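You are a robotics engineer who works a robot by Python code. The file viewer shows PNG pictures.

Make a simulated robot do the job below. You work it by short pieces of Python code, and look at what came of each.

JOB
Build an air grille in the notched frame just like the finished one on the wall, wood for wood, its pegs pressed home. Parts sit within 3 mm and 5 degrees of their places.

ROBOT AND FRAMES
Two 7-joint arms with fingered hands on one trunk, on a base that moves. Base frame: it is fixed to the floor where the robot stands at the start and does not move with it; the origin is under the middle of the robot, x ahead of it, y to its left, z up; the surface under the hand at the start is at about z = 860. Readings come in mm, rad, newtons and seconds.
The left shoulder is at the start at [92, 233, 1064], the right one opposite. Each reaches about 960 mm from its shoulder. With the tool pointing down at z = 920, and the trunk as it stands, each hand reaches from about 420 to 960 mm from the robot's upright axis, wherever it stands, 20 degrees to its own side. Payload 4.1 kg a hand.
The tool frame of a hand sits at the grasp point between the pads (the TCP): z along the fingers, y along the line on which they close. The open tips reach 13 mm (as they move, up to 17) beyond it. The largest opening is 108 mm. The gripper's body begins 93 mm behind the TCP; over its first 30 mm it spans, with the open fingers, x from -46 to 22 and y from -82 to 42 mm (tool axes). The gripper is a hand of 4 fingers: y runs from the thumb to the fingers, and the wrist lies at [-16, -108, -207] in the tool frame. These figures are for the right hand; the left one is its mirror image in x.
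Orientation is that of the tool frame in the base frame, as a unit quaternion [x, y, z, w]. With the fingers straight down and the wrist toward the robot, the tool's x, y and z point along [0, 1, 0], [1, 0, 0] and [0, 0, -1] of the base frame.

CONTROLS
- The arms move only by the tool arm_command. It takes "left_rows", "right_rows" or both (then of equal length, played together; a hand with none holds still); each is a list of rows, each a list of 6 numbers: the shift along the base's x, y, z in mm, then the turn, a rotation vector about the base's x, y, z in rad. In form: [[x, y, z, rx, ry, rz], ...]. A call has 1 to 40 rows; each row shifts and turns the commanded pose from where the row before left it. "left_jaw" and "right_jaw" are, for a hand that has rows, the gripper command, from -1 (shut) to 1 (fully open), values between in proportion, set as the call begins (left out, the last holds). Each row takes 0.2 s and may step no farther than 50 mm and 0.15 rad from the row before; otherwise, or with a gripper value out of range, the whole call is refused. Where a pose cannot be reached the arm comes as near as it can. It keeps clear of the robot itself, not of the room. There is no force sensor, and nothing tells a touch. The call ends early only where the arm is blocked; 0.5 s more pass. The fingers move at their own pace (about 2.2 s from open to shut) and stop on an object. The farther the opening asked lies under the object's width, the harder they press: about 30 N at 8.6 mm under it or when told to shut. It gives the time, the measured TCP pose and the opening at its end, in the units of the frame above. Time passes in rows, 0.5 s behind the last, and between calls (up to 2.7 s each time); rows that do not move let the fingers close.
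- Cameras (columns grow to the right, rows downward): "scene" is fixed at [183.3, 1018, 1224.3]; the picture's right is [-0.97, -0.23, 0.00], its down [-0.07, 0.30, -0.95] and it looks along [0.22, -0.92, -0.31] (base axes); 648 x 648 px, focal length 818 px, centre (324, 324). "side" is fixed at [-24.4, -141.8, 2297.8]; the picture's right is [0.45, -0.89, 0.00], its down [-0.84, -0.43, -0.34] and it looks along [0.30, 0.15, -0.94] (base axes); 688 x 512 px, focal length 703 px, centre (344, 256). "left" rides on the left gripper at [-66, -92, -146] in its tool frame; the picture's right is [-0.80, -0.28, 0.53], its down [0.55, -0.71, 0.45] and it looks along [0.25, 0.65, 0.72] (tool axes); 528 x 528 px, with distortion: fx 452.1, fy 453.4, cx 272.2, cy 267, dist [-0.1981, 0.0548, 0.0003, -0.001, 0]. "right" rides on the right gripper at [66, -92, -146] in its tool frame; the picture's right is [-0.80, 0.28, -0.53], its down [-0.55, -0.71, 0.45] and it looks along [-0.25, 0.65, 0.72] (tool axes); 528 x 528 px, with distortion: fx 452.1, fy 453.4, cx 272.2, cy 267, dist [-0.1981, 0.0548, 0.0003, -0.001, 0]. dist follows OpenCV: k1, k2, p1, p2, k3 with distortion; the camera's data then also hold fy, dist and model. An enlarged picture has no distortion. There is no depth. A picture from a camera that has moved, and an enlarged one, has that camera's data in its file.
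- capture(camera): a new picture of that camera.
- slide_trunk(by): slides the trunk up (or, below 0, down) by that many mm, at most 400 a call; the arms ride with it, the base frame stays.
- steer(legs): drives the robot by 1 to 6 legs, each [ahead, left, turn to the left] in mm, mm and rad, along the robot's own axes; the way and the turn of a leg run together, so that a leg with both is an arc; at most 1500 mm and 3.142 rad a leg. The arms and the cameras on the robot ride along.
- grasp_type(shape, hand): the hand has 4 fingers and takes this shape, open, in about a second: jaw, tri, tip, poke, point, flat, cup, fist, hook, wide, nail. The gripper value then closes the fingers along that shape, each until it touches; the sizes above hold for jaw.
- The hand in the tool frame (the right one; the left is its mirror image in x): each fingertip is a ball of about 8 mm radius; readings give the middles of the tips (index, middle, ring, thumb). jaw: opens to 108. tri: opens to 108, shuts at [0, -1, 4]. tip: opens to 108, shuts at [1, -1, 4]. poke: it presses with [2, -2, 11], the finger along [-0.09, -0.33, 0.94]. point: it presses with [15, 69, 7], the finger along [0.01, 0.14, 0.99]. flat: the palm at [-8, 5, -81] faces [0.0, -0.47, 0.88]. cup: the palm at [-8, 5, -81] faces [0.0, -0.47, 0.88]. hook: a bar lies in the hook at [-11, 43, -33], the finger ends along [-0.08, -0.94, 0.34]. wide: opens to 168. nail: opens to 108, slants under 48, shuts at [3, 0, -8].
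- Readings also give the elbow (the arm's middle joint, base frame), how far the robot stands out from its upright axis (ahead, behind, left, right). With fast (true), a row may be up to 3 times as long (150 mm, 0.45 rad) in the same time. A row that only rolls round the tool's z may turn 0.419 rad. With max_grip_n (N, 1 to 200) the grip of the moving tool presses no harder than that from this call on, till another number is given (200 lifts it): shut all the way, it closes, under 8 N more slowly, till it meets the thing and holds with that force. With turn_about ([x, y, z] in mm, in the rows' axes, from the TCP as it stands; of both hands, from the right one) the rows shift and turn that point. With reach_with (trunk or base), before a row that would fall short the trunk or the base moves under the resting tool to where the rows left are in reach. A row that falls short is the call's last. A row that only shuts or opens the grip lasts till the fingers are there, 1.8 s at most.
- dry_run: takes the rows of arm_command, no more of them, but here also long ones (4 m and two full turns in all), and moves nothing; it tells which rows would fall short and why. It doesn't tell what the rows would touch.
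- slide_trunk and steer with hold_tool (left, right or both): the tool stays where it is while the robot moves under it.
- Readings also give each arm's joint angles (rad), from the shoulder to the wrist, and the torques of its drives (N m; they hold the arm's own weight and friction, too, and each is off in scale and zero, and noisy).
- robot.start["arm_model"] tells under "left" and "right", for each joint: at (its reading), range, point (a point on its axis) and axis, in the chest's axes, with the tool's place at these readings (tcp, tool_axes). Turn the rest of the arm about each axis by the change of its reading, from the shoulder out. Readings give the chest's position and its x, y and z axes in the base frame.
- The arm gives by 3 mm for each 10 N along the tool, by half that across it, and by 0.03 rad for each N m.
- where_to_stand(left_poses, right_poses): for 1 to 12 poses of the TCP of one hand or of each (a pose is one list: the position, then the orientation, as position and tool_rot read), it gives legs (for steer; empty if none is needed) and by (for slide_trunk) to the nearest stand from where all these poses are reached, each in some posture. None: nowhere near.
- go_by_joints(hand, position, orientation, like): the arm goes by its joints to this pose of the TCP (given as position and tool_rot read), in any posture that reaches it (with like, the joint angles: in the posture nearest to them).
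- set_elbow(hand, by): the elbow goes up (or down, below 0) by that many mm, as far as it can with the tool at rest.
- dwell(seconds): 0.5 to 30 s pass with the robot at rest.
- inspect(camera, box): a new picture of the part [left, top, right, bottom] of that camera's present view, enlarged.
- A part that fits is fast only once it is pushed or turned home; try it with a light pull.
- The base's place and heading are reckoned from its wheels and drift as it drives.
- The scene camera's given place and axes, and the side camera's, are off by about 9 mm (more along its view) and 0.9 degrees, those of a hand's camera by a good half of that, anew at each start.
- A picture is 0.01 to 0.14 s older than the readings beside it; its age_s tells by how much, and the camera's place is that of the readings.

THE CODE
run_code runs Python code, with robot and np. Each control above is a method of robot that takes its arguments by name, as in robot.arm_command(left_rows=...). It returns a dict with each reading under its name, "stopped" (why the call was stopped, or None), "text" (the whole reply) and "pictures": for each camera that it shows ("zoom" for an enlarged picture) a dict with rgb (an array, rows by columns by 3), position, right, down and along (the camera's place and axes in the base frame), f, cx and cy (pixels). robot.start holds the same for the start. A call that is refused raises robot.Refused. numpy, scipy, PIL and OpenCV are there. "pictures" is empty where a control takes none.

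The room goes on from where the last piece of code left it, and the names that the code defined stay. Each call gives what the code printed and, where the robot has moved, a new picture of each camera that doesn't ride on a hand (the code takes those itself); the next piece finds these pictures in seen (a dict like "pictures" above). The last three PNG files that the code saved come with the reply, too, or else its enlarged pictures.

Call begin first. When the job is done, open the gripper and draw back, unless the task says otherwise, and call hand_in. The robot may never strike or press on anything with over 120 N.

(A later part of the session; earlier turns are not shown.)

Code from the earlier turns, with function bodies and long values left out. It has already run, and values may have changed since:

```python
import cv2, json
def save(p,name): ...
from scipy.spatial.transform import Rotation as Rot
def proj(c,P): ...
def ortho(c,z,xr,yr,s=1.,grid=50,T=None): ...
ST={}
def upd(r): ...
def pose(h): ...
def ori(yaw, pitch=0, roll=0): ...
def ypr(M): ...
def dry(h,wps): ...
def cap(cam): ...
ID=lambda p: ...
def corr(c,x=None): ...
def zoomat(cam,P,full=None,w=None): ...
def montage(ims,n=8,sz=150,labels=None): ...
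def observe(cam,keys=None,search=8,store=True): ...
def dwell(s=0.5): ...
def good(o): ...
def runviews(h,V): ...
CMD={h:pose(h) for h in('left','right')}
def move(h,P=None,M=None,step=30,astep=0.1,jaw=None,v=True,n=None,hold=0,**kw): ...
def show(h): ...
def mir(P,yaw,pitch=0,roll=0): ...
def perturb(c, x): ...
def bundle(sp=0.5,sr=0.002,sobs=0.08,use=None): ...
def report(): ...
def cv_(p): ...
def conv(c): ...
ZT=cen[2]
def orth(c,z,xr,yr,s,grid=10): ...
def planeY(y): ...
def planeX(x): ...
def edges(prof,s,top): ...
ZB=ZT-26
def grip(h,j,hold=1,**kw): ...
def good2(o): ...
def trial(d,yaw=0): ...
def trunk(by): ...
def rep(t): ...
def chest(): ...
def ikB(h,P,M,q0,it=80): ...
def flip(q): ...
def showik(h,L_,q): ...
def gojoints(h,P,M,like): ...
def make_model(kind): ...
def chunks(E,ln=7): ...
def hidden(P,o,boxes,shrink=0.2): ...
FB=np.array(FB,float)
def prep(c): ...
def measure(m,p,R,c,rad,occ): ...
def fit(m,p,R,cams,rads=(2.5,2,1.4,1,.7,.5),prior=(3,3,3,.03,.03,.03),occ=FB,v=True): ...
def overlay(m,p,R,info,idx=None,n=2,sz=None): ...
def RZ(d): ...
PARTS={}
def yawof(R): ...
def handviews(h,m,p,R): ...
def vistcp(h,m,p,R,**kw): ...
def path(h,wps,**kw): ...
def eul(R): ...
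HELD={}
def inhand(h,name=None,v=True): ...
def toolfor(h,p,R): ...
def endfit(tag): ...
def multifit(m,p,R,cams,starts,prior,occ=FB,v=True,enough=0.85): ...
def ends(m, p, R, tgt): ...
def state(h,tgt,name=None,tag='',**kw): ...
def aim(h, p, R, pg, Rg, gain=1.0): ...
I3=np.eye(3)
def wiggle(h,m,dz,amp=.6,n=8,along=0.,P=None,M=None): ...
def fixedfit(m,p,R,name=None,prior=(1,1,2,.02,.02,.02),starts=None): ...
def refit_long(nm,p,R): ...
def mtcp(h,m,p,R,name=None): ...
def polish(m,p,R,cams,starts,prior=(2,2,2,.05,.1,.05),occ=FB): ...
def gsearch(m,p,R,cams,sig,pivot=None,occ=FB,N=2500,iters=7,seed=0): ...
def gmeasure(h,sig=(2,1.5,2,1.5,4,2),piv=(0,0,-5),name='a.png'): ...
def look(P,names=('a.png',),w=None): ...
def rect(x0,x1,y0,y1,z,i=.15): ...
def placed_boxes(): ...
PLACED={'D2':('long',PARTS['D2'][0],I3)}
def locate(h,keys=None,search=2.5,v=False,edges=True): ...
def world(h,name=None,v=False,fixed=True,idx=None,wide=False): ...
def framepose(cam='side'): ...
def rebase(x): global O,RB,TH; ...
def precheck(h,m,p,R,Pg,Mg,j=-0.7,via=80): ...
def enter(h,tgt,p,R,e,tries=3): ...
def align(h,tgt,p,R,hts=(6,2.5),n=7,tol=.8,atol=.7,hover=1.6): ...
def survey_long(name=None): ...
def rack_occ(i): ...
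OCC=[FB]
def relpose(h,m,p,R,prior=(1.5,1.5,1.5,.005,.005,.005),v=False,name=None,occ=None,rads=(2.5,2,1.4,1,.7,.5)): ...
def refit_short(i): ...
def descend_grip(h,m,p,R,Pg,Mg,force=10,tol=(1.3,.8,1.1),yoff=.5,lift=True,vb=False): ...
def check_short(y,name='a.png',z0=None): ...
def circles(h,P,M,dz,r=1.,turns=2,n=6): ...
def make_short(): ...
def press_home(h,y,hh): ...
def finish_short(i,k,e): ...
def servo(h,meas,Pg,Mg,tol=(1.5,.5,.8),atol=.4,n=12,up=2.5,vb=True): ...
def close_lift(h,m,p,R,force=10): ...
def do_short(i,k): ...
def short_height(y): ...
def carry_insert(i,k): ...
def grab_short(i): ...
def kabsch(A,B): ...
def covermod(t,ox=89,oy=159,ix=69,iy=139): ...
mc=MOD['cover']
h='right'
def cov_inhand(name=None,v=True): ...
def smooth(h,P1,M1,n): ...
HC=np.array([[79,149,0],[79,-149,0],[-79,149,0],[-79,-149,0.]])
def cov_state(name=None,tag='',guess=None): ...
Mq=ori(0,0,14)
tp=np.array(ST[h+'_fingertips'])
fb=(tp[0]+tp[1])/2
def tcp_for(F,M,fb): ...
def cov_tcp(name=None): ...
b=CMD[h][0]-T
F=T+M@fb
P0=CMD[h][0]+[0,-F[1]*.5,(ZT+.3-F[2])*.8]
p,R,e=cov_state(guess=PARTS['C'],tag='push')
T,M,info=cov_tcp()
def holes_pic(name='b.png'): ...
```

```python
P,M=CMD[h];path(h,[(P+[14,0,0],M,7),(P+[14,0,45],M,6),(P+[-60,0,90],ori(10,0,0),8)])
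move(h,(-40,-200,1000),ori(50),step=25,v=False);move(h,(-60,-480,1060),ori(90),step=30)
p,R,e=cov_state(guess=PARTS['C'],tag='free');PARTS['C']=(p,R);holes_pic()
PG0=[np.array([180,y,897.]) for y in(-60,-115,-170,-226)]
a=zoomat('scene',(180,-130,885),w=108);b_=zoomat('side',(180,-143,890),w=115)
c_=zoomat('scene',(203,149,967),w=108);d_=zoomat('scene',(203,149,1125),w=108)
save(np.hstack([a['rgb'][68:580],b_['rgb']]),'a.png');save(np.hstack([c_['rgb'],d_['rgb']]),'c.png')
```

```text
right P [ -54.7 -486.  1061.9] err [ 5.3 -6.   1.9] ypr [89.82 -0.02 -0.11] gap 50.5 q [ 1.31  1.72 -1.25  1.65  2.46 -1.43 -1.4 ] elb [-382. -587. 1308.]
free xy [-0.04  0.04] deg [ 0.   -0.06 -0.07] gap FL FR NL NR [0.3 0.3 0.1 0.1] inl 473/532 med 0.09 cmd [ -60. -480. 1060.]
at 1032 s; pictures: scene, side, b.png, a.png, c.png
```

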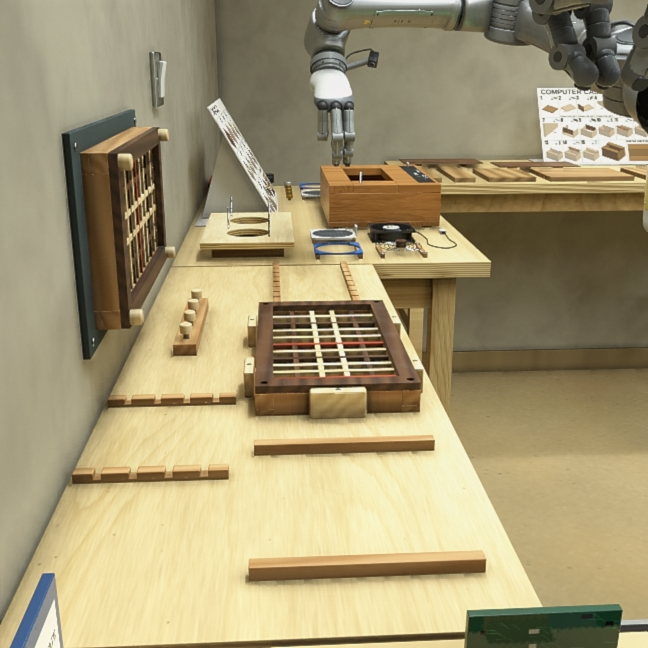

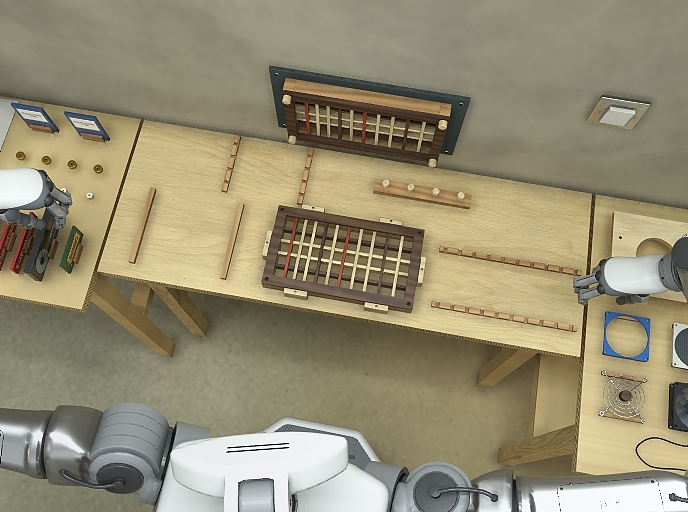

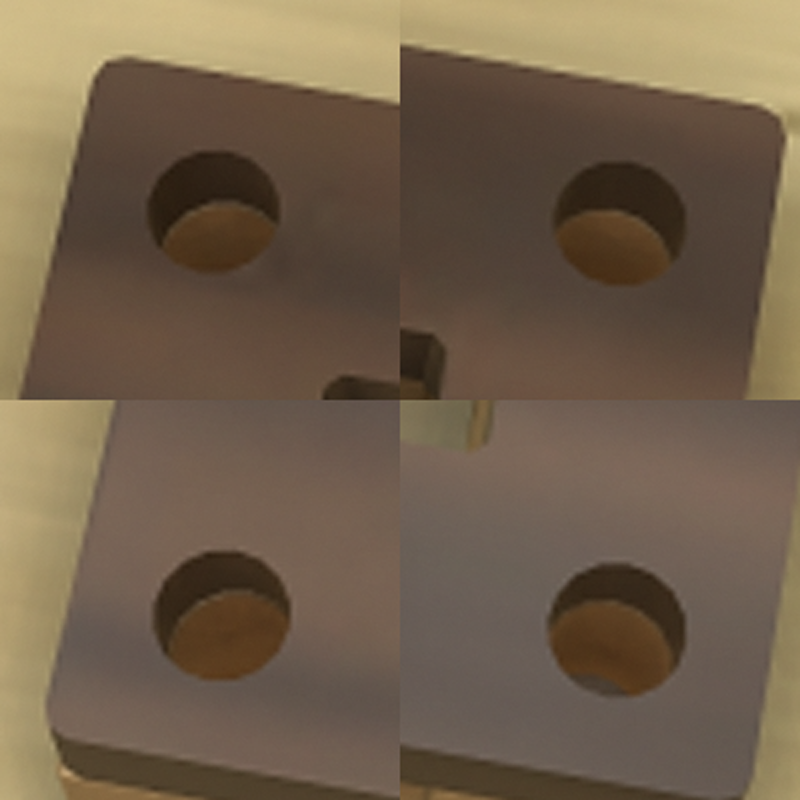

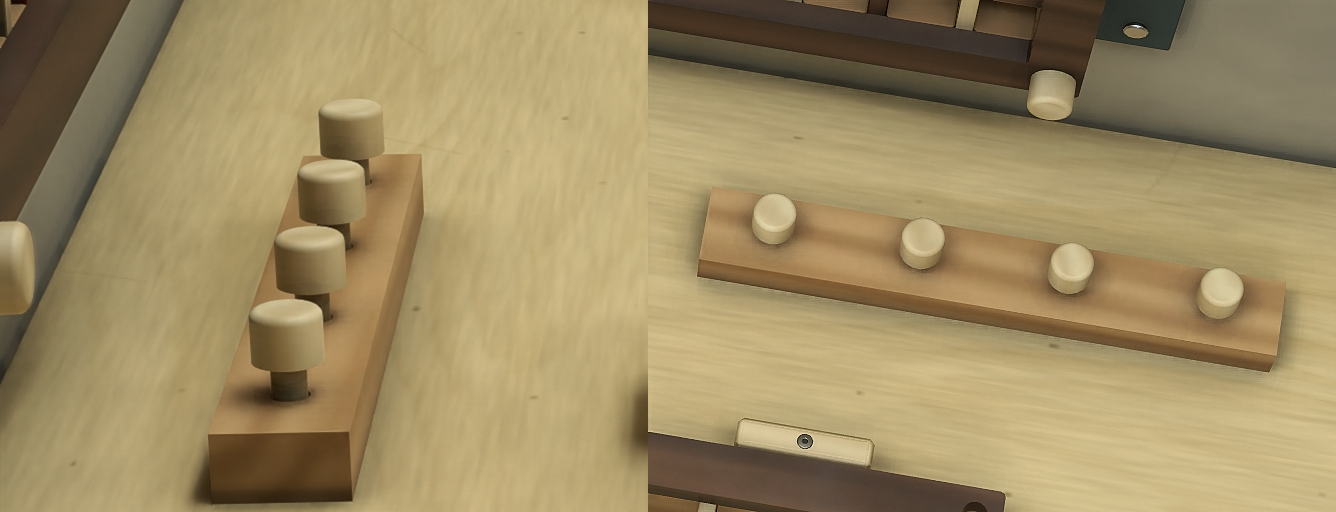

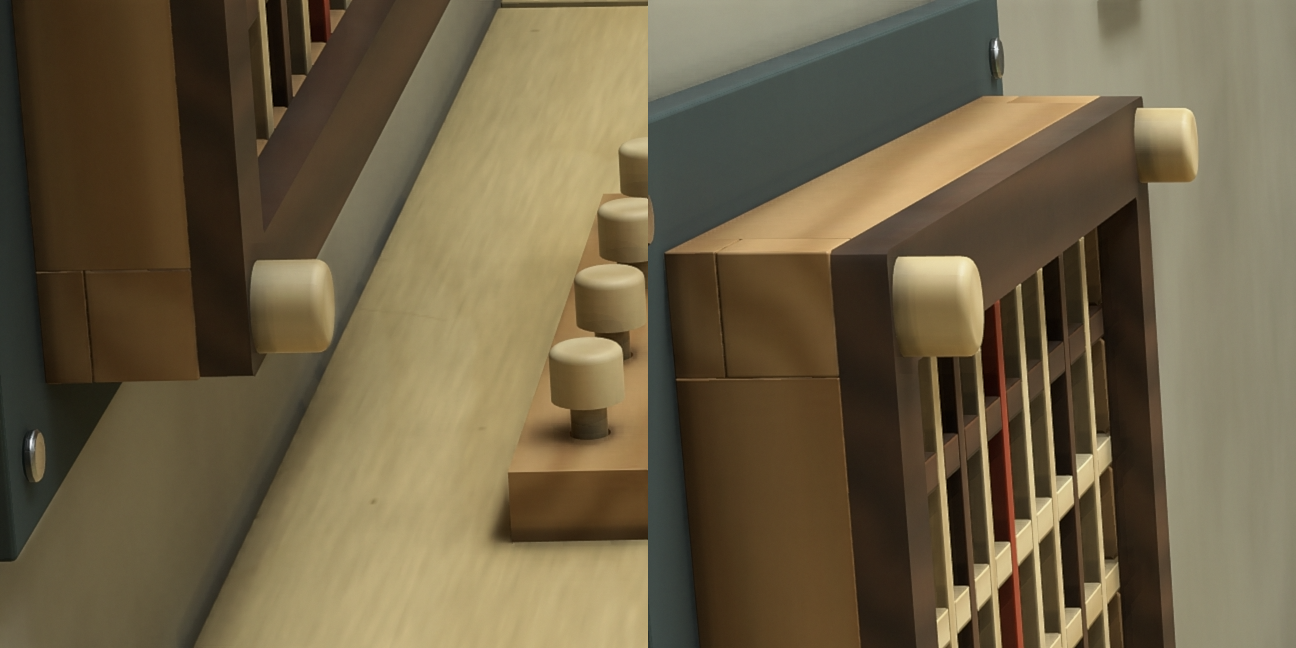

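```python
Ml=ori(90,-30,0);print(Ml.round(2))
print(dry(h,[((40,-250,990),Ml),((60,-60,950),Ml),((180,-60,930),Ml),((180,-60,894),Ml),((180,-226,930),Ml),((180,-226,894),Ml),((79,149,930),Ml),((-79,149,930),Ml),((-79,-149,930),Ml),((-79,-149,905),Ml)]))
move(h,(40,-250,1000),ori(90,-15,0),step=30,v=False,jaw=26/54-1);move(h,(60,-60,960),Ml,step=25)
ims=[]
for shp in('tri','tip'):
    upd(robot.grasp_type(shape=shp,hand=h));grip(h,26/54-1,hold=3);print(shp,ST[h+'_finger_gap'],ST[h+'_fingertips'])
    T,M=pose(h);z=zoomat('scene',T+[-20,0,60],w=220)
    ims.append(np.vstack([ortho(corr(z),0,(T[2]-25,T[2]+150),(T[0]-130,T[0]+60),3.4,10,T=planeY(T[1]+20)),cv2.resize(cap(h)['rgb'],(646,646))]))
print(T);save(np.hstack(ims),'a.png')
```

```text
[[-0.87  0.    0.5 ]
 [ 0.    1.   -0.  ]
 [-0.5   0.   -0.87]]
every row is in reach
right fingertips at the last pose, as now bent (base frame): [[361.0, -59.0, 895.0], [376.0, -54.0, 904.0], [372.0, -98.0, 969.0], [389.0, -118.0, 902.0]]
right P [ 67.6 -62.4 960.4] err [ 7.6 -2.4  0.4] ypr [ 89.75 -29.73   0.18] gap 25.4 q [ 1.3   1.04 -1.45  2.16  0.92 -0.63 -0.06] elb [-178. -474. 1202.]
tri 24.2 [[8.5, 19.4, 4.1], [-9.1, 21.1, 3.9], [-27.6, -8.2, -59.2], [-0.5, -20.5, 2.9]]
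tip 23.8 [[-0.4, 21.2, 5.3], [-8.6, -4.0, -51.3], [-27.0, -8.2, -58.7], [-0.8, -21.7, 2.6]]
[ 67.88 -62.13 960.5 ]
at 1042 s; pictures: scene, side, a.png
```

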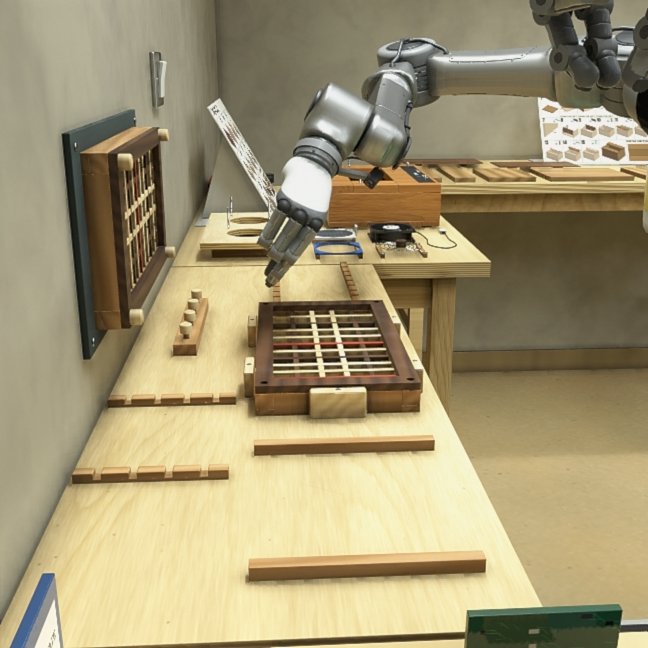

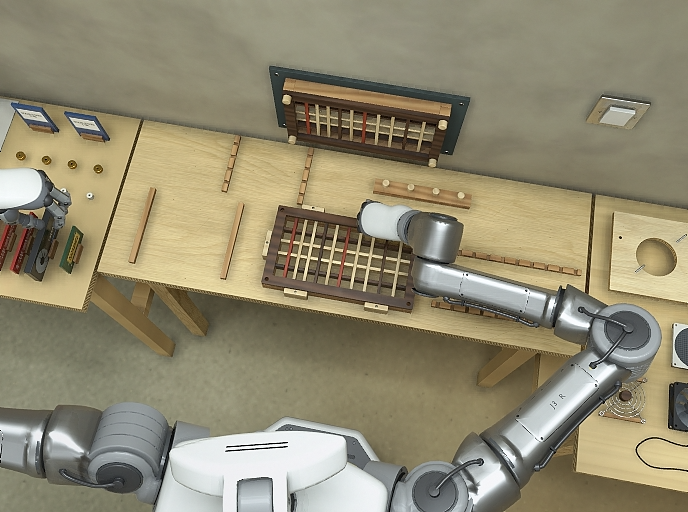

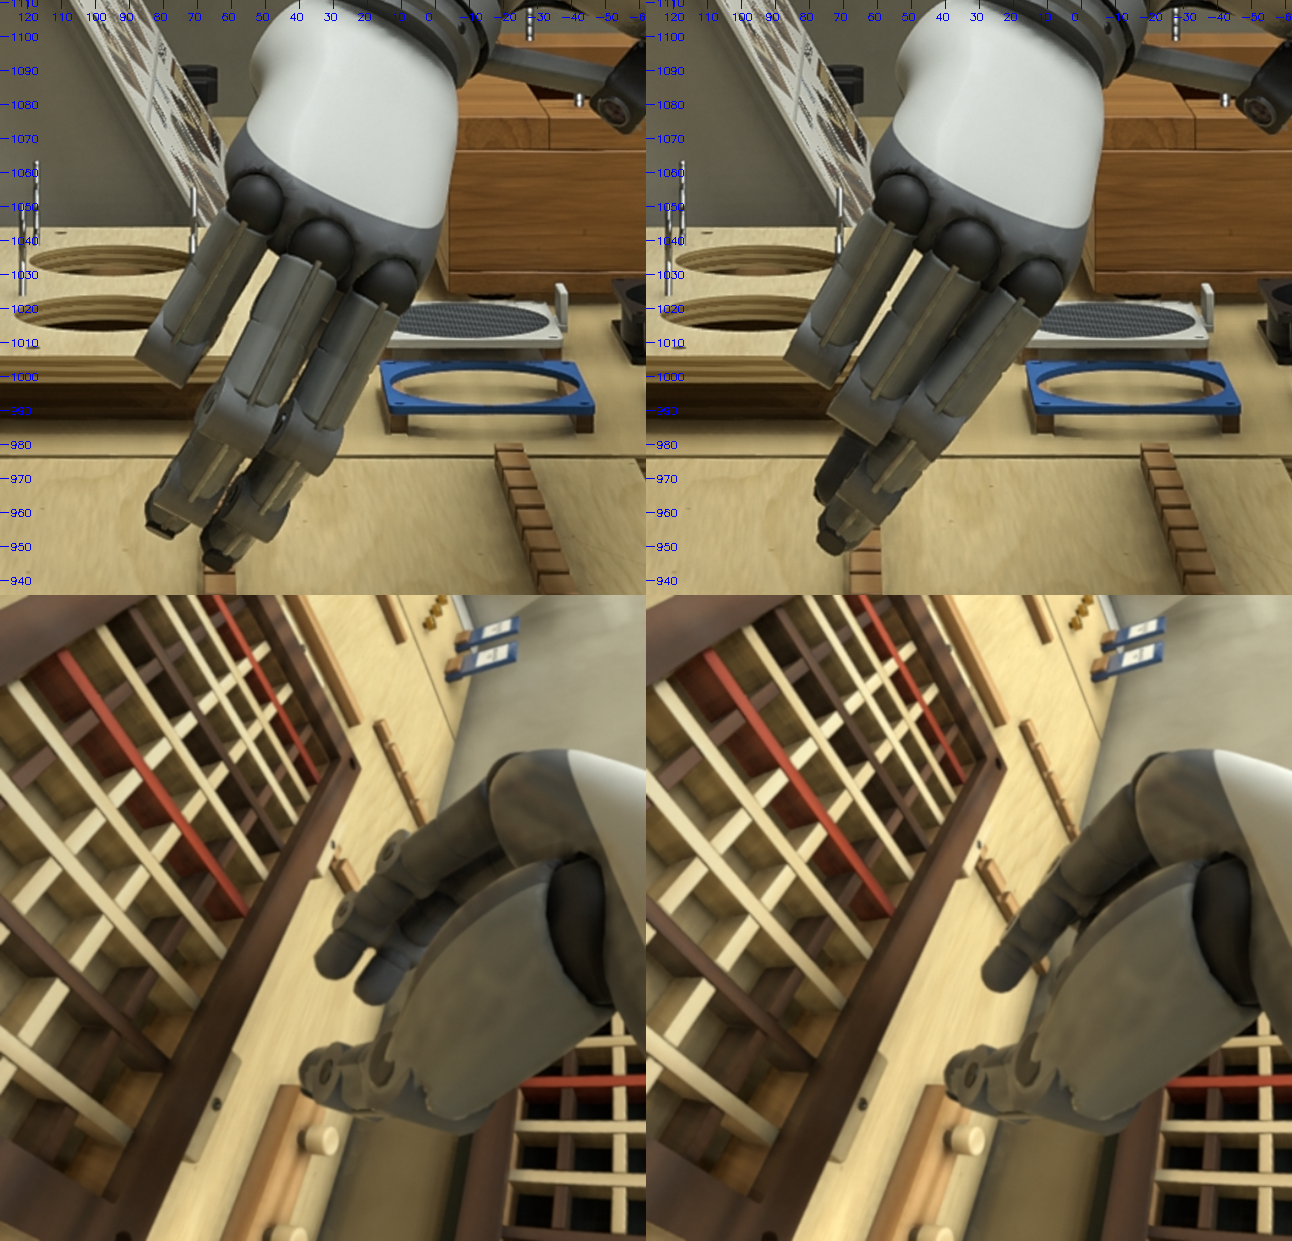

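```python
upd(robot.grasp_type(shape='tri',hand=h));grip(h,26/54-1,hold=3)
if '_measure0' not in globals(): _measure0=measure;_overlay0=overlay
def pegmod(rh=7.75,hh=12,rr=2.3,rs=4.,L=36,ct=1.):
    an=np.linspace(0,2*np.pi,72,endpoint=False);ring=lambda pr:np.array([[r*np.cos(a),r*np.sin(a),z] for r,z in pr for a in an])
    head=[(rh-rr+rr*np.sin(t),-rr+rr*np.cos(t)) for t in np.linspace(0,np.pi/2,5)]+[(rh,-hh+.4),(rh-.4,-hh)]
    sh=[(rs,-hh),(rs,-L+ct),(rs-ct,-L)]
    m=dict(sil=[ring(head),ring(sh)],boxes=np.array([[[-.1,-.1,-6.1],[.1,.1,-6]]]),L=L,rh=rh,hh=hh)
    m['ch']=np.array([[[0,0,-z],[0,0,-z-1.]] for z in range(int(L))]);return m
def silchunks(m,p,R,c,ln=2.6):
    out=[];hull0=None
    for S in m['sil']:
        uv=proj(c,S@R.T+p).astype(np.float32);ix=cv2.convexHull(uv,returnPoints=False).ravel();ix=np.r_[ix,ix[0]]
        q=S[ix];u=uv[ix];sc=c['f']/((p-c['position'])@c['along']);s=np.r_[0,np.cumsum(np.linalg.norm(np.diff(u,axis=0),axis=1))]/sc
        n=max(6,int(s[-1]/ln));t=np.linspace(0,s[-1],2*n+1);Q=np.stack([np.interp(t,s,q[:,k]) for k in range(3)],1)
        a,mid,b=Q[0:-1:2],Q[1::2],Q[2::2];d=(mid-(a+b)/2)*.7;ch=np.stack([a+d,b+d],1)
        if hull0 is not None:
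            um=proj(c,ch.mean(1)@R.T+p);keep=np.array([cv2.pointPolygonTest(hull0,(float(x),float(y)),True)<-1.2*sc for x,y in um]);ch=ch[keep]
        else: hull0=u[:-1].reshape(-1,1,2)
        out.append(ch)
    return np.concatenate(out)
def measure(m,p,R,c,rad,occ):
    if 'sil' in m: m=dict(m,ch=silchunks(m,p,R,c))
    return _measure0(m,p,R,c,rad,occ)
def pegover(m,p,R,info,sz=330):
    ims=[]
    for c,Ms in zip(info['cs'],info['Ms']):
        im=c['rgb'];sc=c['f']/((p-c['position'])@c['along']);cen=proj(c,p+R@[0,0,-18])[0];k=sz/(56*sc)
        A=np.array([[k,0,sz/2-k*cen[0]],[0,k,sz/2-k*cen[1]]]);im=cv2.warpAffine(im,A,(sz,sz),flags=cv2.INTER_CUBIC);tf=lambda u:tuple(((u*k+A[:,2])*16).astype(int))
        ch=silchunks(m,p,R,c)@R.T+p
        for a,b in zip(proj(c,ch[:,0]),proj(c,ch[:,1])): cv2.line(im,tf(a),tf(a+(b-a)*.6),(0,255,255),1,cv2.LINE_AA,4)
        for d in Ms: cv2.circle(im,tf(d[2]),20,(255,0,0),-1,cv2.LINE_AA,4)
        ims.append(im)
    return np.hstack(ims)
BLK=np.array([[[165,-251,ZB],[195,-35,875.2]]])
mp=pegmod();PEG={};rows=[];PC={}
for i,P in enumerate(PG0):
    cams=[zoomat('scene',P-[0,0,10],w=108),zoomat('side',P-[0,0,10],w=115)];PC[i]=cams
    p,R,info=multifit(mp,P,I3,cams,[(0,)*6,(1,0,0,0,0,0),(-1,0,0,0,0,0),(0,1.5,0,0,0,0),(0,-1.5,0,0,0,0)],(2,2,2,.06,.06,.001),occ=BLK);PEG[i]=(p,R);rows.append(pegover(mp,p,R,info))
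save(np.vstack([np.hstack(rows[:2]),np.hstack(rows[2:])]),'a.png')
for kw in [dict(rh=7.5),dict(rh=7.75),dict(rh=8),dict(hh=11.5),dict(hh=12.5),dict(hh=13),dict(rr=1.5),dict(rr=3),dict(rs=3.75),dict(rs=4.25)]:
    m_=pegmod(**kw);o=[fit(m_,*PEG[i],PC[i],rads=(1,.7,.5),prior=(2,2,2,.06,.06,.001),occ=BLK,v=False)[2] for i in range(4)]
    print(kw,sum(a['inl'] for a in o),np.mean([a['med'] for a in o]).round(3))
```

```text
fit p [182.37 -59.95 895.55] deg [-2.14 -1.18  0.02] n [22, 20] inl 35 med 0.12 sd [0.14 0.16 0.1 ] [1.07 0.88 0.06]
fit p [ 182.26 -115.07  895.51] deg [-2.94 -2.08  0.05] n [21, 20] inl 29 med 0.15 sd [0.15 0.15 0.09] [1.14 1.08 0.06]
fit p [ 182.19 -170.05  895.57] deg [-2.56 -2.22  0.05] n [21, 19] inl 25 med 0.13 sd [0.16 0.14 0.1 ] [1.15 1.11 0.06]
fit p [ 182.2  -225.18  895.46] deg [-1.68 -2.02  0.03] n [21, 20] inl 29 med 0.12 sd [0.18 0.15 0.1 ] [1.12 1.11 0.06]
{'rh': 7.5} 94 0.204
{'rh': 7.75} 117 0.127
{'rh': 8} 123 0.127
{'hh': 11.5} 104 0.169
{'hh': 12.5} 134 0.112
{'hh': 13} 134 0.091
{'rr': 1.5} 123 0.146
{'rr': 3} 105 0.148
{'rs': 3.75} 120 0.126
{'rs': 4.25} 119 0.146
at 1046 s; pictures: scene, side, a.png
```

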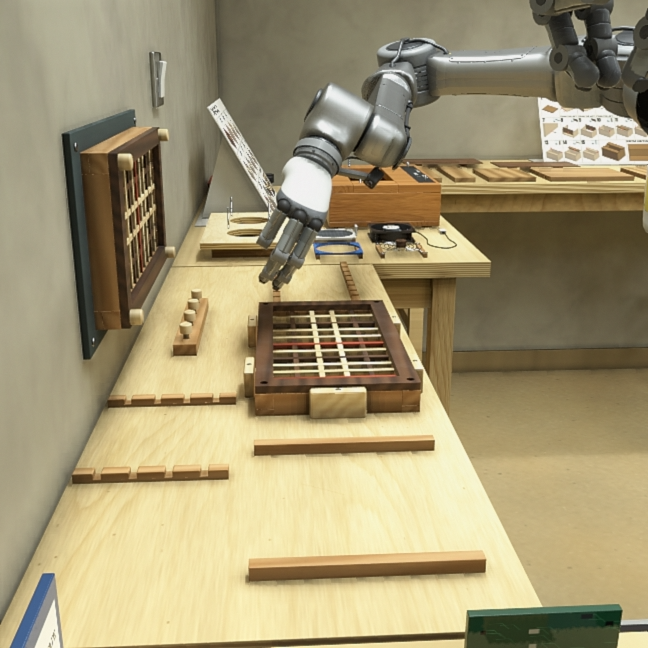

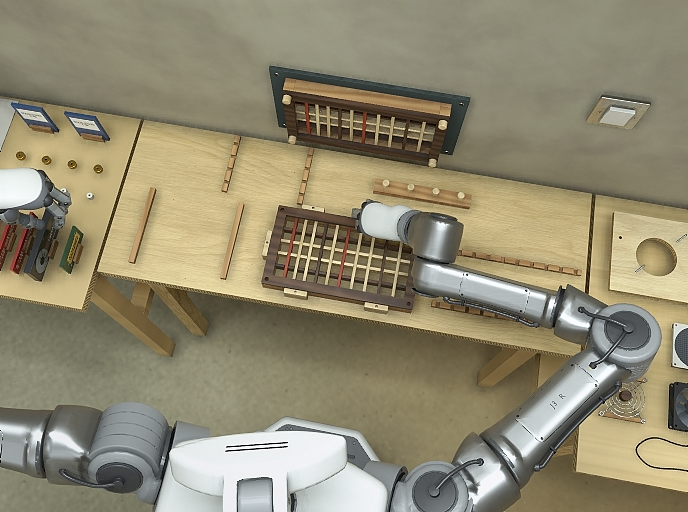

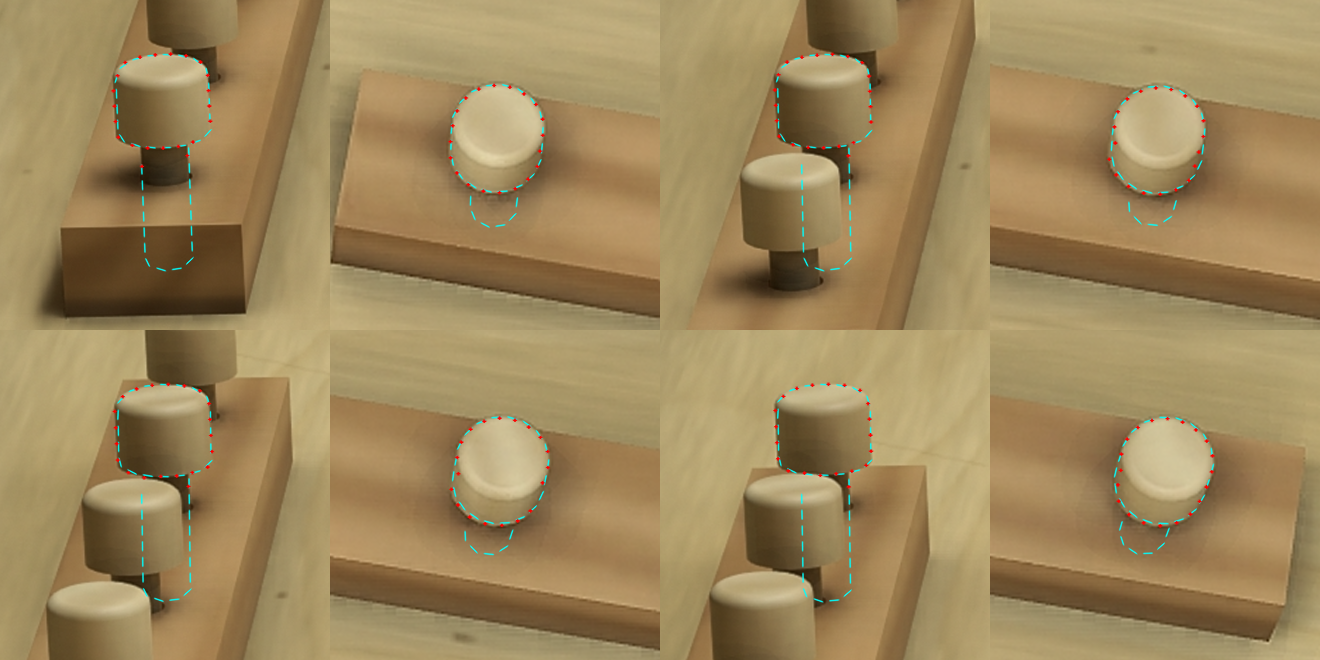

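```python
mp=pegmod(8,13,2,4,35,1)
for i in range(4):
    p,R,info=fit(mp,PEG[i][0],I3,PC[i],rads=(1,.7,.5,.5),prior=(2,2,2,.01,.01,.001),occ=BLK);PEG[i]=(p,R)
def boxmod(x0,x1,y0,y1,z0,z1):
    E=rect(x0,x1,y0,y1,z1+.1,0)+rect(x0,x1,y0,y1,z0+.1,0)+[(np.array([x,y,z0]),np.array([x,y,z1])) for x in(x0,x1) for y in(y0,y1)]
    return dict(boxes=np.array([[[x0+.1,y0+.1,z0+.1],[x1-.1,y1-.1,z1-.1]]]),E=E,ch=chunks(E,9))
cams=[zoomat('scene',(180,-130,880),w=108),zoomat('side',(180,-143,880),w=115)]
ims=[ortho(corr(cams[0]),0,(855,900),(160,205),12,5,T=planeY(-35))]
save(ims[0],'a.png')
for hw,hl,ht in[(15,107.5,15),(15,107.5,14),(15,107.5,16),(14,107.5,15),(15,105,15),(15,110,15)]:
    m_=boxmod(-hw,hw,-hl,hl,0,ht);print(hw,hl,ht,end=' ');o=fit(m_,(182.4,-142.5,ZB),I3,cams,prior=(1,1,.3,.001,.001,.005))
m_=boxmod(-15,15,-107.5,107.5,0,15);o=fit(m_,(182.4,-142.5,ZB),I3,cams,prior=(1,1,.3,.001,.001,.005));save(overlay(m_,*o),'b.png')
```

```text
fit p [182.66 -59.89 895.72] xyz deg [-0.05  0.08 -0.  ] n [19, 21] inl 25 med 0.17 sd [0.1  0.14 0.11] [0.53 0.48 0.06]
fit p [ 182.64 -114.86  895.7 ] xyz deg [-0.2  -0.09  0.  ] n [21, 21] inl 29 med 0.10 sd [0.1  0.14 0.1 ] [0.53 0.52 0.06]
fit p [ 182.6  -170.17  895.69] xyz deg [ 0.01 -0.15 -0.  ] n [21, 22] inl 24 med 0.17 sd [0.1  0.17 0.11] [0.52 0.51 0.06]
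fit p [ 182.57 -225.09  895.63] xyz deg [ 0.08 -0.21 -0.  ] n [20, 21] inl 28 med 0.15 sd [0.11 0.14 0.11] [0.52 0.52 0.06]
15 107.5 15 fit p [ 182.81 -142.73  859.58] xyz deg [ 0.02  0.02 -0.05] n [72, 85] inl 126 med 0.11 sd [0.05 0.1  0.1 ] [0.04 0.06 0.03]
15 107.5 14 fit p [ 183.13 -142.72  859.83] xyz deg [-0.04  0.02 -0.02] n [75, 84] inl 90 med 0.21 sd [0.06 0.11 0.13] [0.05 0.06 0.04]
15 107.5 16 fit p [ 182.68 -142.73  859.39] xyz deg [ 0.02 -0.02 -0.07] n [76, 84] inl 157 med 0.09 sd [0.05 0.09 0.1 ] [0.04 0.06 0.03]
14 107.5 15 fit p [ 181.77 -142.72  859.53] xyz deg [ 0.03  0.03 -0.06] n [52, 60] inl 109 med 0.09 sd [0.05 0.1  0.11] [0.04 0.06 0.03]
15 105 15 fit p [ 182.79 -140.19  859.65] xyz deg [ 0.    0.02 -0.06] n [72, 79] inl 118 med 0.11 sd [0.06 0.11 0.13] [0.05 0.06 0.03]
15 110 15 fit p [ 182.74 -143.83  859.81] xyz deg [ 0.08  0.02 -0.02] n [72, 82] inl 117 med 0.14 sd [0.06 0.34 0.15] [0.05 0.06 0.03]
fit p [ 182.81 -142.73  859.58] xyz deg [ 0.02  0.02 -0.05] n [72, 85] inl 126 med 0.11 sd [0.05 0.1  0.1 ] [0.04 0.06 0.03]
at 1046 s; pictures: a.png, b.png
```

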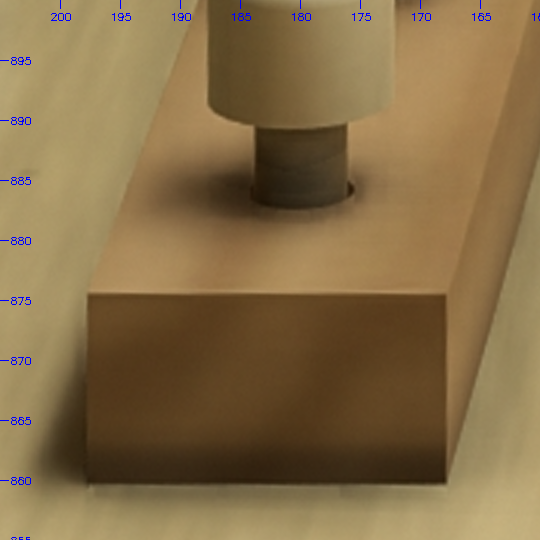

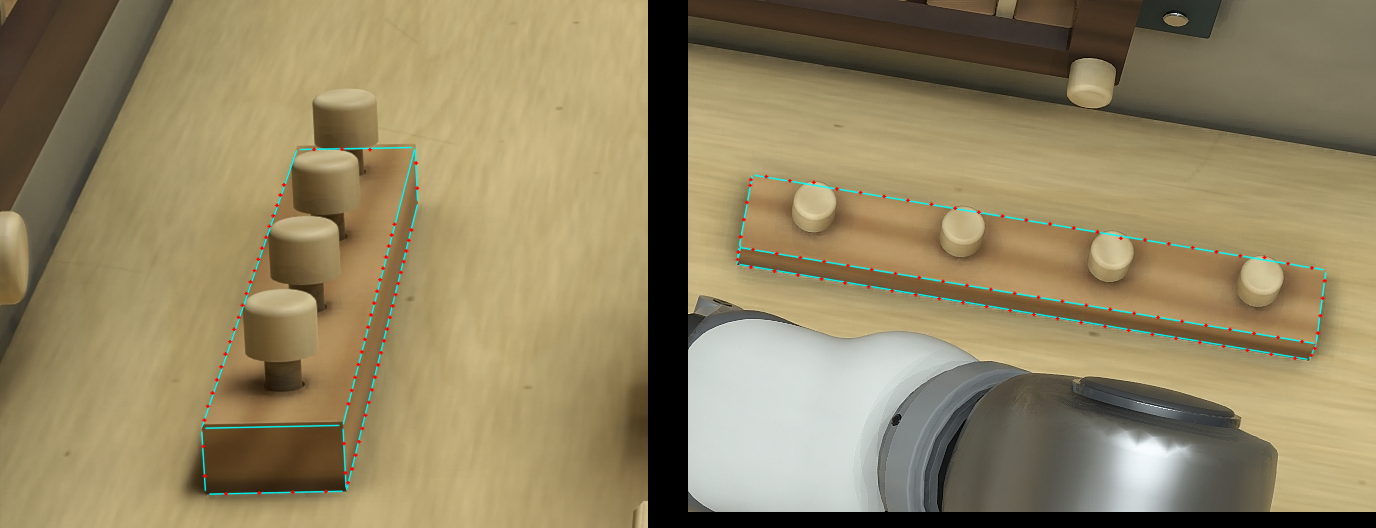

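```python
mb=boxmod(-15,15,-107.5,107.5,0,16);pb=np.array([182.68,-142.72,ZB]);BLK=mb['boxes']+pb
LEFT=[0,1,2,3]
def standmod():
    offs=[PEG[i][0]-pb for i in LEFT]
    B=np.concatenate([mb['boxes']]+[np.array([[o+[-6.5,-6.5,-13],o+[6.5,6.5,-.5]]]) for o in offs]) if offs else mb['boxes']
    return dict(boxes=B,ch=mb['ch'],offs=offs)
def standch(m,p,R,c):
    out=[m['ch']]
    for o in m['offs']:
        q=p+R@o-c['position']
        if q@c['along']<.72*np.linalg.norm(q): continue
        out.append(silchunks(mp,p+R@o,R,c)+o)
    return np.concatenate(out)
def measure(m,p,R,c,rad,occ):
    if 'sil' in m: m=dict(m,ch=silchunks(m,p,R,c))
    elif 'offs' in m: m=dict(m,ch=standch(m,p,R,c))
    return _measure0(m,p,R,c,rad,occ)
def overlay(m,p,R,info,idx=None,n=2,sz=None):
    if 'offs' in m:
        return np.hstack([_overlay0(dict(m,ch=standch(m,p,R,c)),p,R,info,idx=[k],n=1)[:,:528] for k,c in enumerate(info['cs'])])
    return _overlay0(m,p,R,info,idx,n,sz)
def stand_tcp(i,name=None):
    m=standmod();full=cap(h);cams=[full,zoomat(h,PEG[i][0]-[0,0,10],full,w=170)];cams=[c for c in cams if c];best=None
    for d in[(0,0,0),(0,1.5,0),(0,-1.5,0),(1.5,0,0),(-1.5,0,0),(0,0,1.5),(0,0,-1.5)]:
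        o=fit(m,pb+np.array(d),I3,cams,prior=(1.5,1.5,1.5,.004,.004,.004),occ=None,v=False)
        if best is None or o[2]['inl']>best[2]['inl']: best=o
        if o[2]['inl']>.75*np.sum(o[2]['n']) and o[2]['inl']>40: break
    p1,R1,info=best;T,M=pose(h)
    if name: save(overlay(m,p1,R1,info),name)
    return pb+R1.T@(T-p1),R1.T@M,info
def peg_goal(i,lean):
    M=ori(90,-lean,0);return PEG[i][0]+[0,0,-7.3]-M@[0,.7,3.7],M
Pg,Mg=peg_goal(3,25);print(Pg)
move(h,(100,-225,960),Mg,step=20,v=False);move(h,Pg+[-22,3,35],Mg,step=10)
T,M,info=stand_tcp(3,'a.png');print(T-Pg,CMD[h][0]-T,info['n'],info['inl'],info['sd'][:3])
```

```text
[ 181.   -225.79  891.68]
right P [ 162.3 -225.8  925.7] err [ 3.3 -3.  -1. ] ypr [ 89.78 -24.81  -0.41] gap 26.1 q [ 1.31  1.14 -1.43  1.7   1.92 -0.59 -1.11] elb [-196. -497. 1224.]
[-18.65  -0.64  34.23] [-3.35  3.64  0.77] [107, 43] 109 [0.19 0.17 0.22]
at 1050 s; pictures: scene, side, a.png
```

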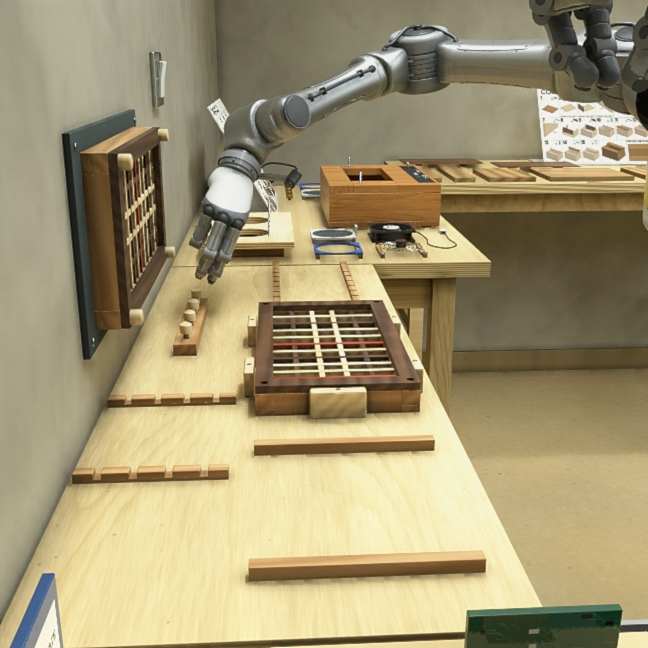

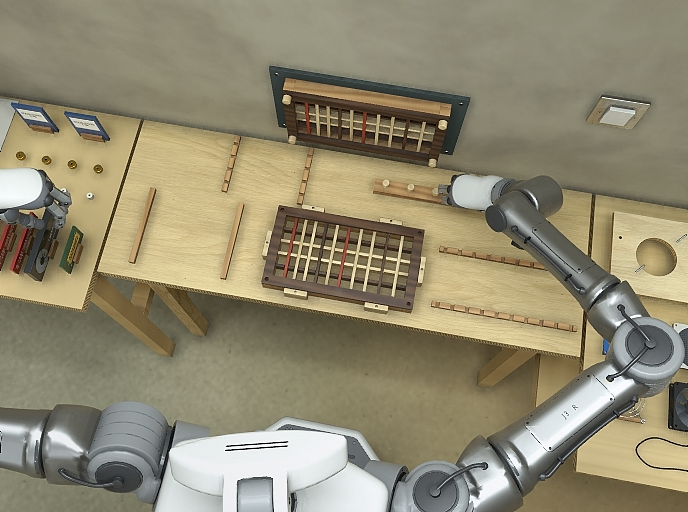

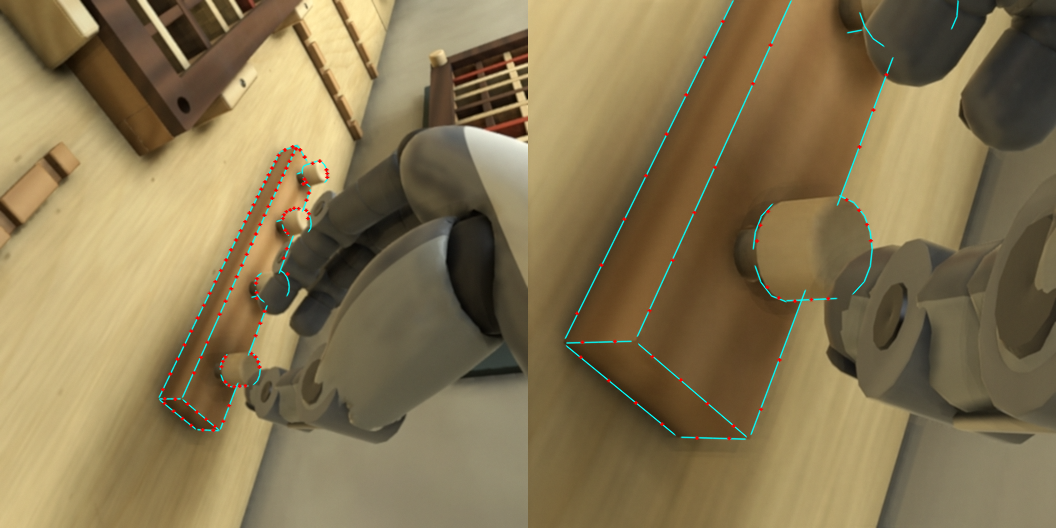

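```python
def peg_descend(i,lean,T):
    Pg,Mg=peg_goal(i,lean);ax=-Mg[:,2];f=lambda:stand_tcp(i,'a.png')[:2]
    bs=[CMD[h][0]-T];assert np.abs(bs[0]).max()<9
    for k in range(4):
        path(h,[(Pg+np.mean(bs,0)+ax*(22-k*.7),Mg,5)]);T,M=f();bs.append(CMD[h][0]-T);e=Mg.T@(T-Pg);print('  over',e)
        if abs(e[1])<2 and abs(e[0])<3: break
    b=np.mean(bs,0);path(h,[(Pg+b+ax*6,Mg,7),(Pg+b,Mg,4)])
    bs=[CMD[h][0].copy()]
    for k in range(12):
        T,M=f();e=T-Pg;print('  err',e,ypr(M))
        if (np.abs(e)<np.array([1.2,1.,.8])*(1+.04*k)).all(): return T,M
        bs.append(CMD[h][0]-e);Pn=np.mean(bs,0);path(h,[(Pn+ax*2.5,Mg,2),(Pn+ax*2.5,Mg,1),(Pn,Mg,4)])
    raise RuntimeError('not centred')
T,M=peg_descend(3,25,T)
save(np.hstack([zoomat('scene',PEG[3][0],w=108)['rgb'][68:580],zoomat('side',PEG[3][0],w=115)['rgb']]),'b.png')
```

```text
over [ -1.97  -0.29 -22.58]
  err [ 0.87 -0.06  0.09] [ 89.83 -24.77  -0.41]
at 1054 s; pictures: scene, side, a.png, b.png
```

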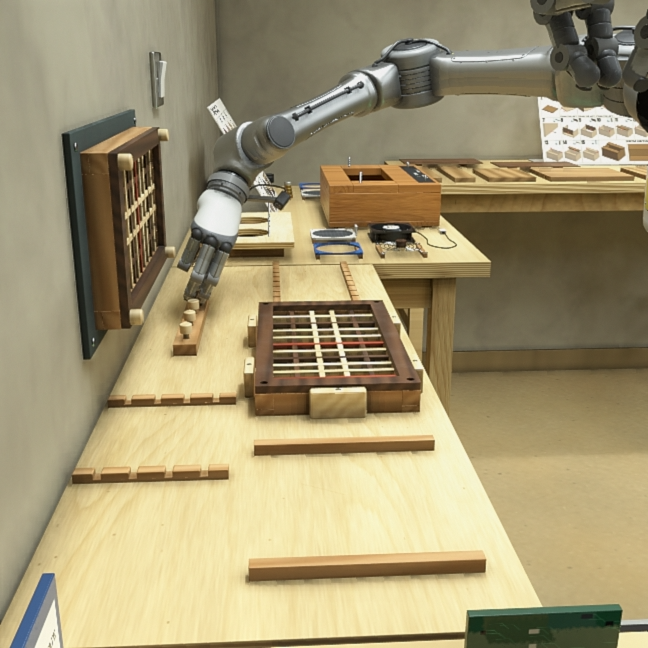

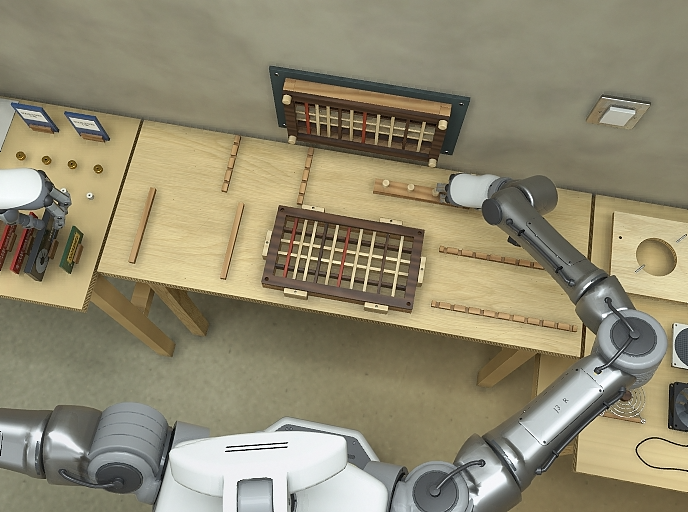

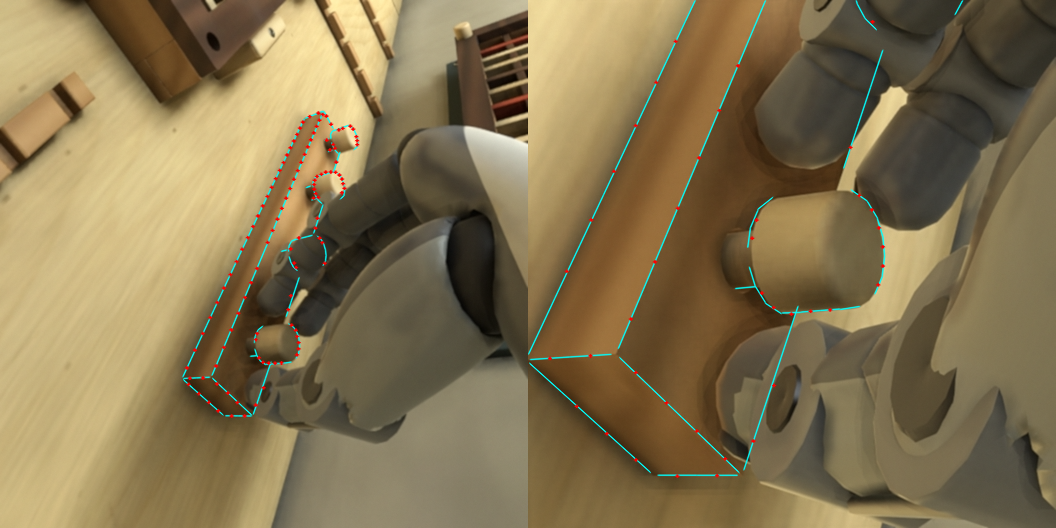

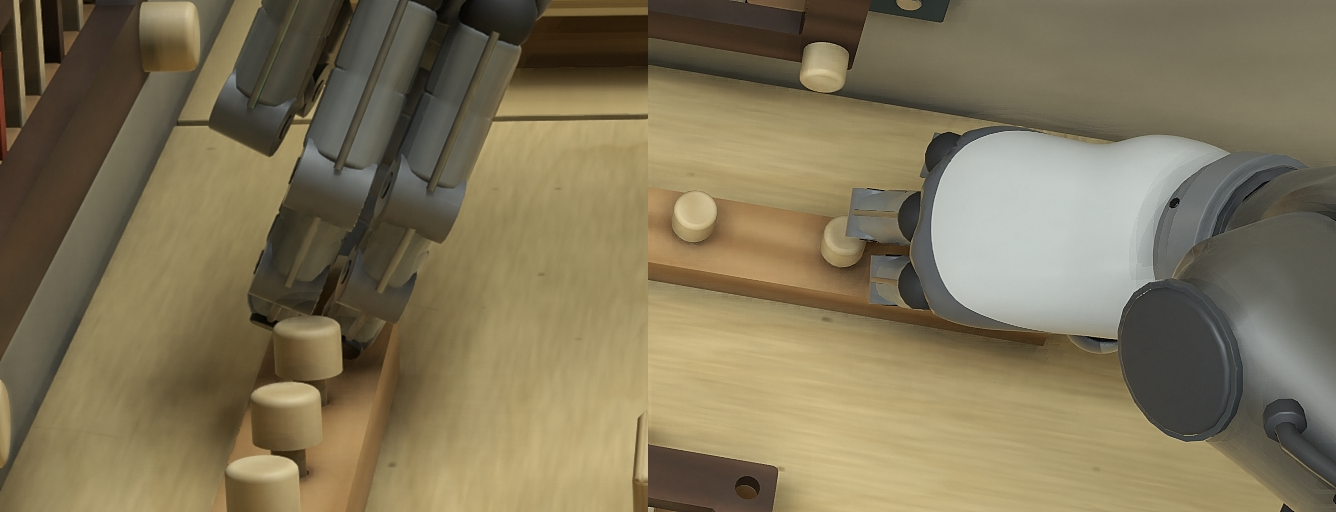

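```python
i=3;HELD[h]=(mp,M.T@(PEG[i][0]-T),M.T@I3)
def nogrey(c):
    prep(c);c['_grey']=np.zeros_like(c['_grey']);return c
def pegview():
    m,rp,rR=HELD[h];T,M=pose(h);return zoomat(h,T+M@(rp+rR@[0,0,-17]),w=130)
def peg_inhand(name=None,occ=None,v=True):
    m,rp,rR=HELD[h];T,M=pose(h);p=T+M@rp;R=M@rR;cams=[nogrey(pegview())];best=None;piv=np.array([0,0,-7.3])
    for a in[(0,0),(4,0),(-4,0),(0,4),(0,-4),(0,-9),(0,9),(0,-15),(0,-22),(8,0),(-8,0)]:
        R1=R@Rot.from_euler('xy',a,degrees=True).as_matrix();p1=p+R@piv-R1@piv
        o=fit(m,p1,R1,cams,prior=(1.2,1.2,1.2,.06,.06,.001),occ=occ,v=False,rads=(2,1.4,1,.7,.5))
        if best is None or o[2]['inl']>best[2]['inl']: best=o
        if o[2]['inl']>.8*np.sum(o[2]['n']) and o[2]['inl']>28: break
    p,R,info=best;HELD[h]=(m,M.T@(p-T),M.T@R)
    if v: print('  head centre in tool',M.T@(p+R@piv-T),'axis',np.degrees(R[:2,2]),info['n'],info['inl'],'med %.2f'%info['med'],'gap',ST[h+'_finger_gap'])
    if name: save(np.hstack([pegover(m,p,R,info,528),cams[0]['rgb']]),name)
    return p,R,info
grip(h,-1,hold=2,max_grip_n=6);print(ST[h+'_finger_gap'],ST[h+'_fingertips']);peg_inhand('b.png',BLK)
P,M=CMD[h];path(h,[(P+[0,0,8],M,6)]);peg_inhand('a.png',BLK);print(ST[h+'_fingertips'])
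```

```text
11.1 [[9.8, 12.7, 4.3], [-9.6, 7.7, 2.8], [-27.5, -7.9, -61.8], [-0.2, -14.3, 2.1]]
  head centre in tool [ 2.03 -1.35  5.58] axis [-0.42  4.4 ] [18] 16 med 0.05 gap 11.1
  head centre in tool [ 3.62 -0.22  5.99] axis [-0.96  2.39] [20] 18 med 0.05 gap 5.5
[[10.0, 12.2, 5.1], [-10.0, 6.2, 4.4], [-26.7, -4.8, -69.1], [0.3, -13.6, 2.3]]
at 1057 s; pictures: scene, side, b.png, a.png
```

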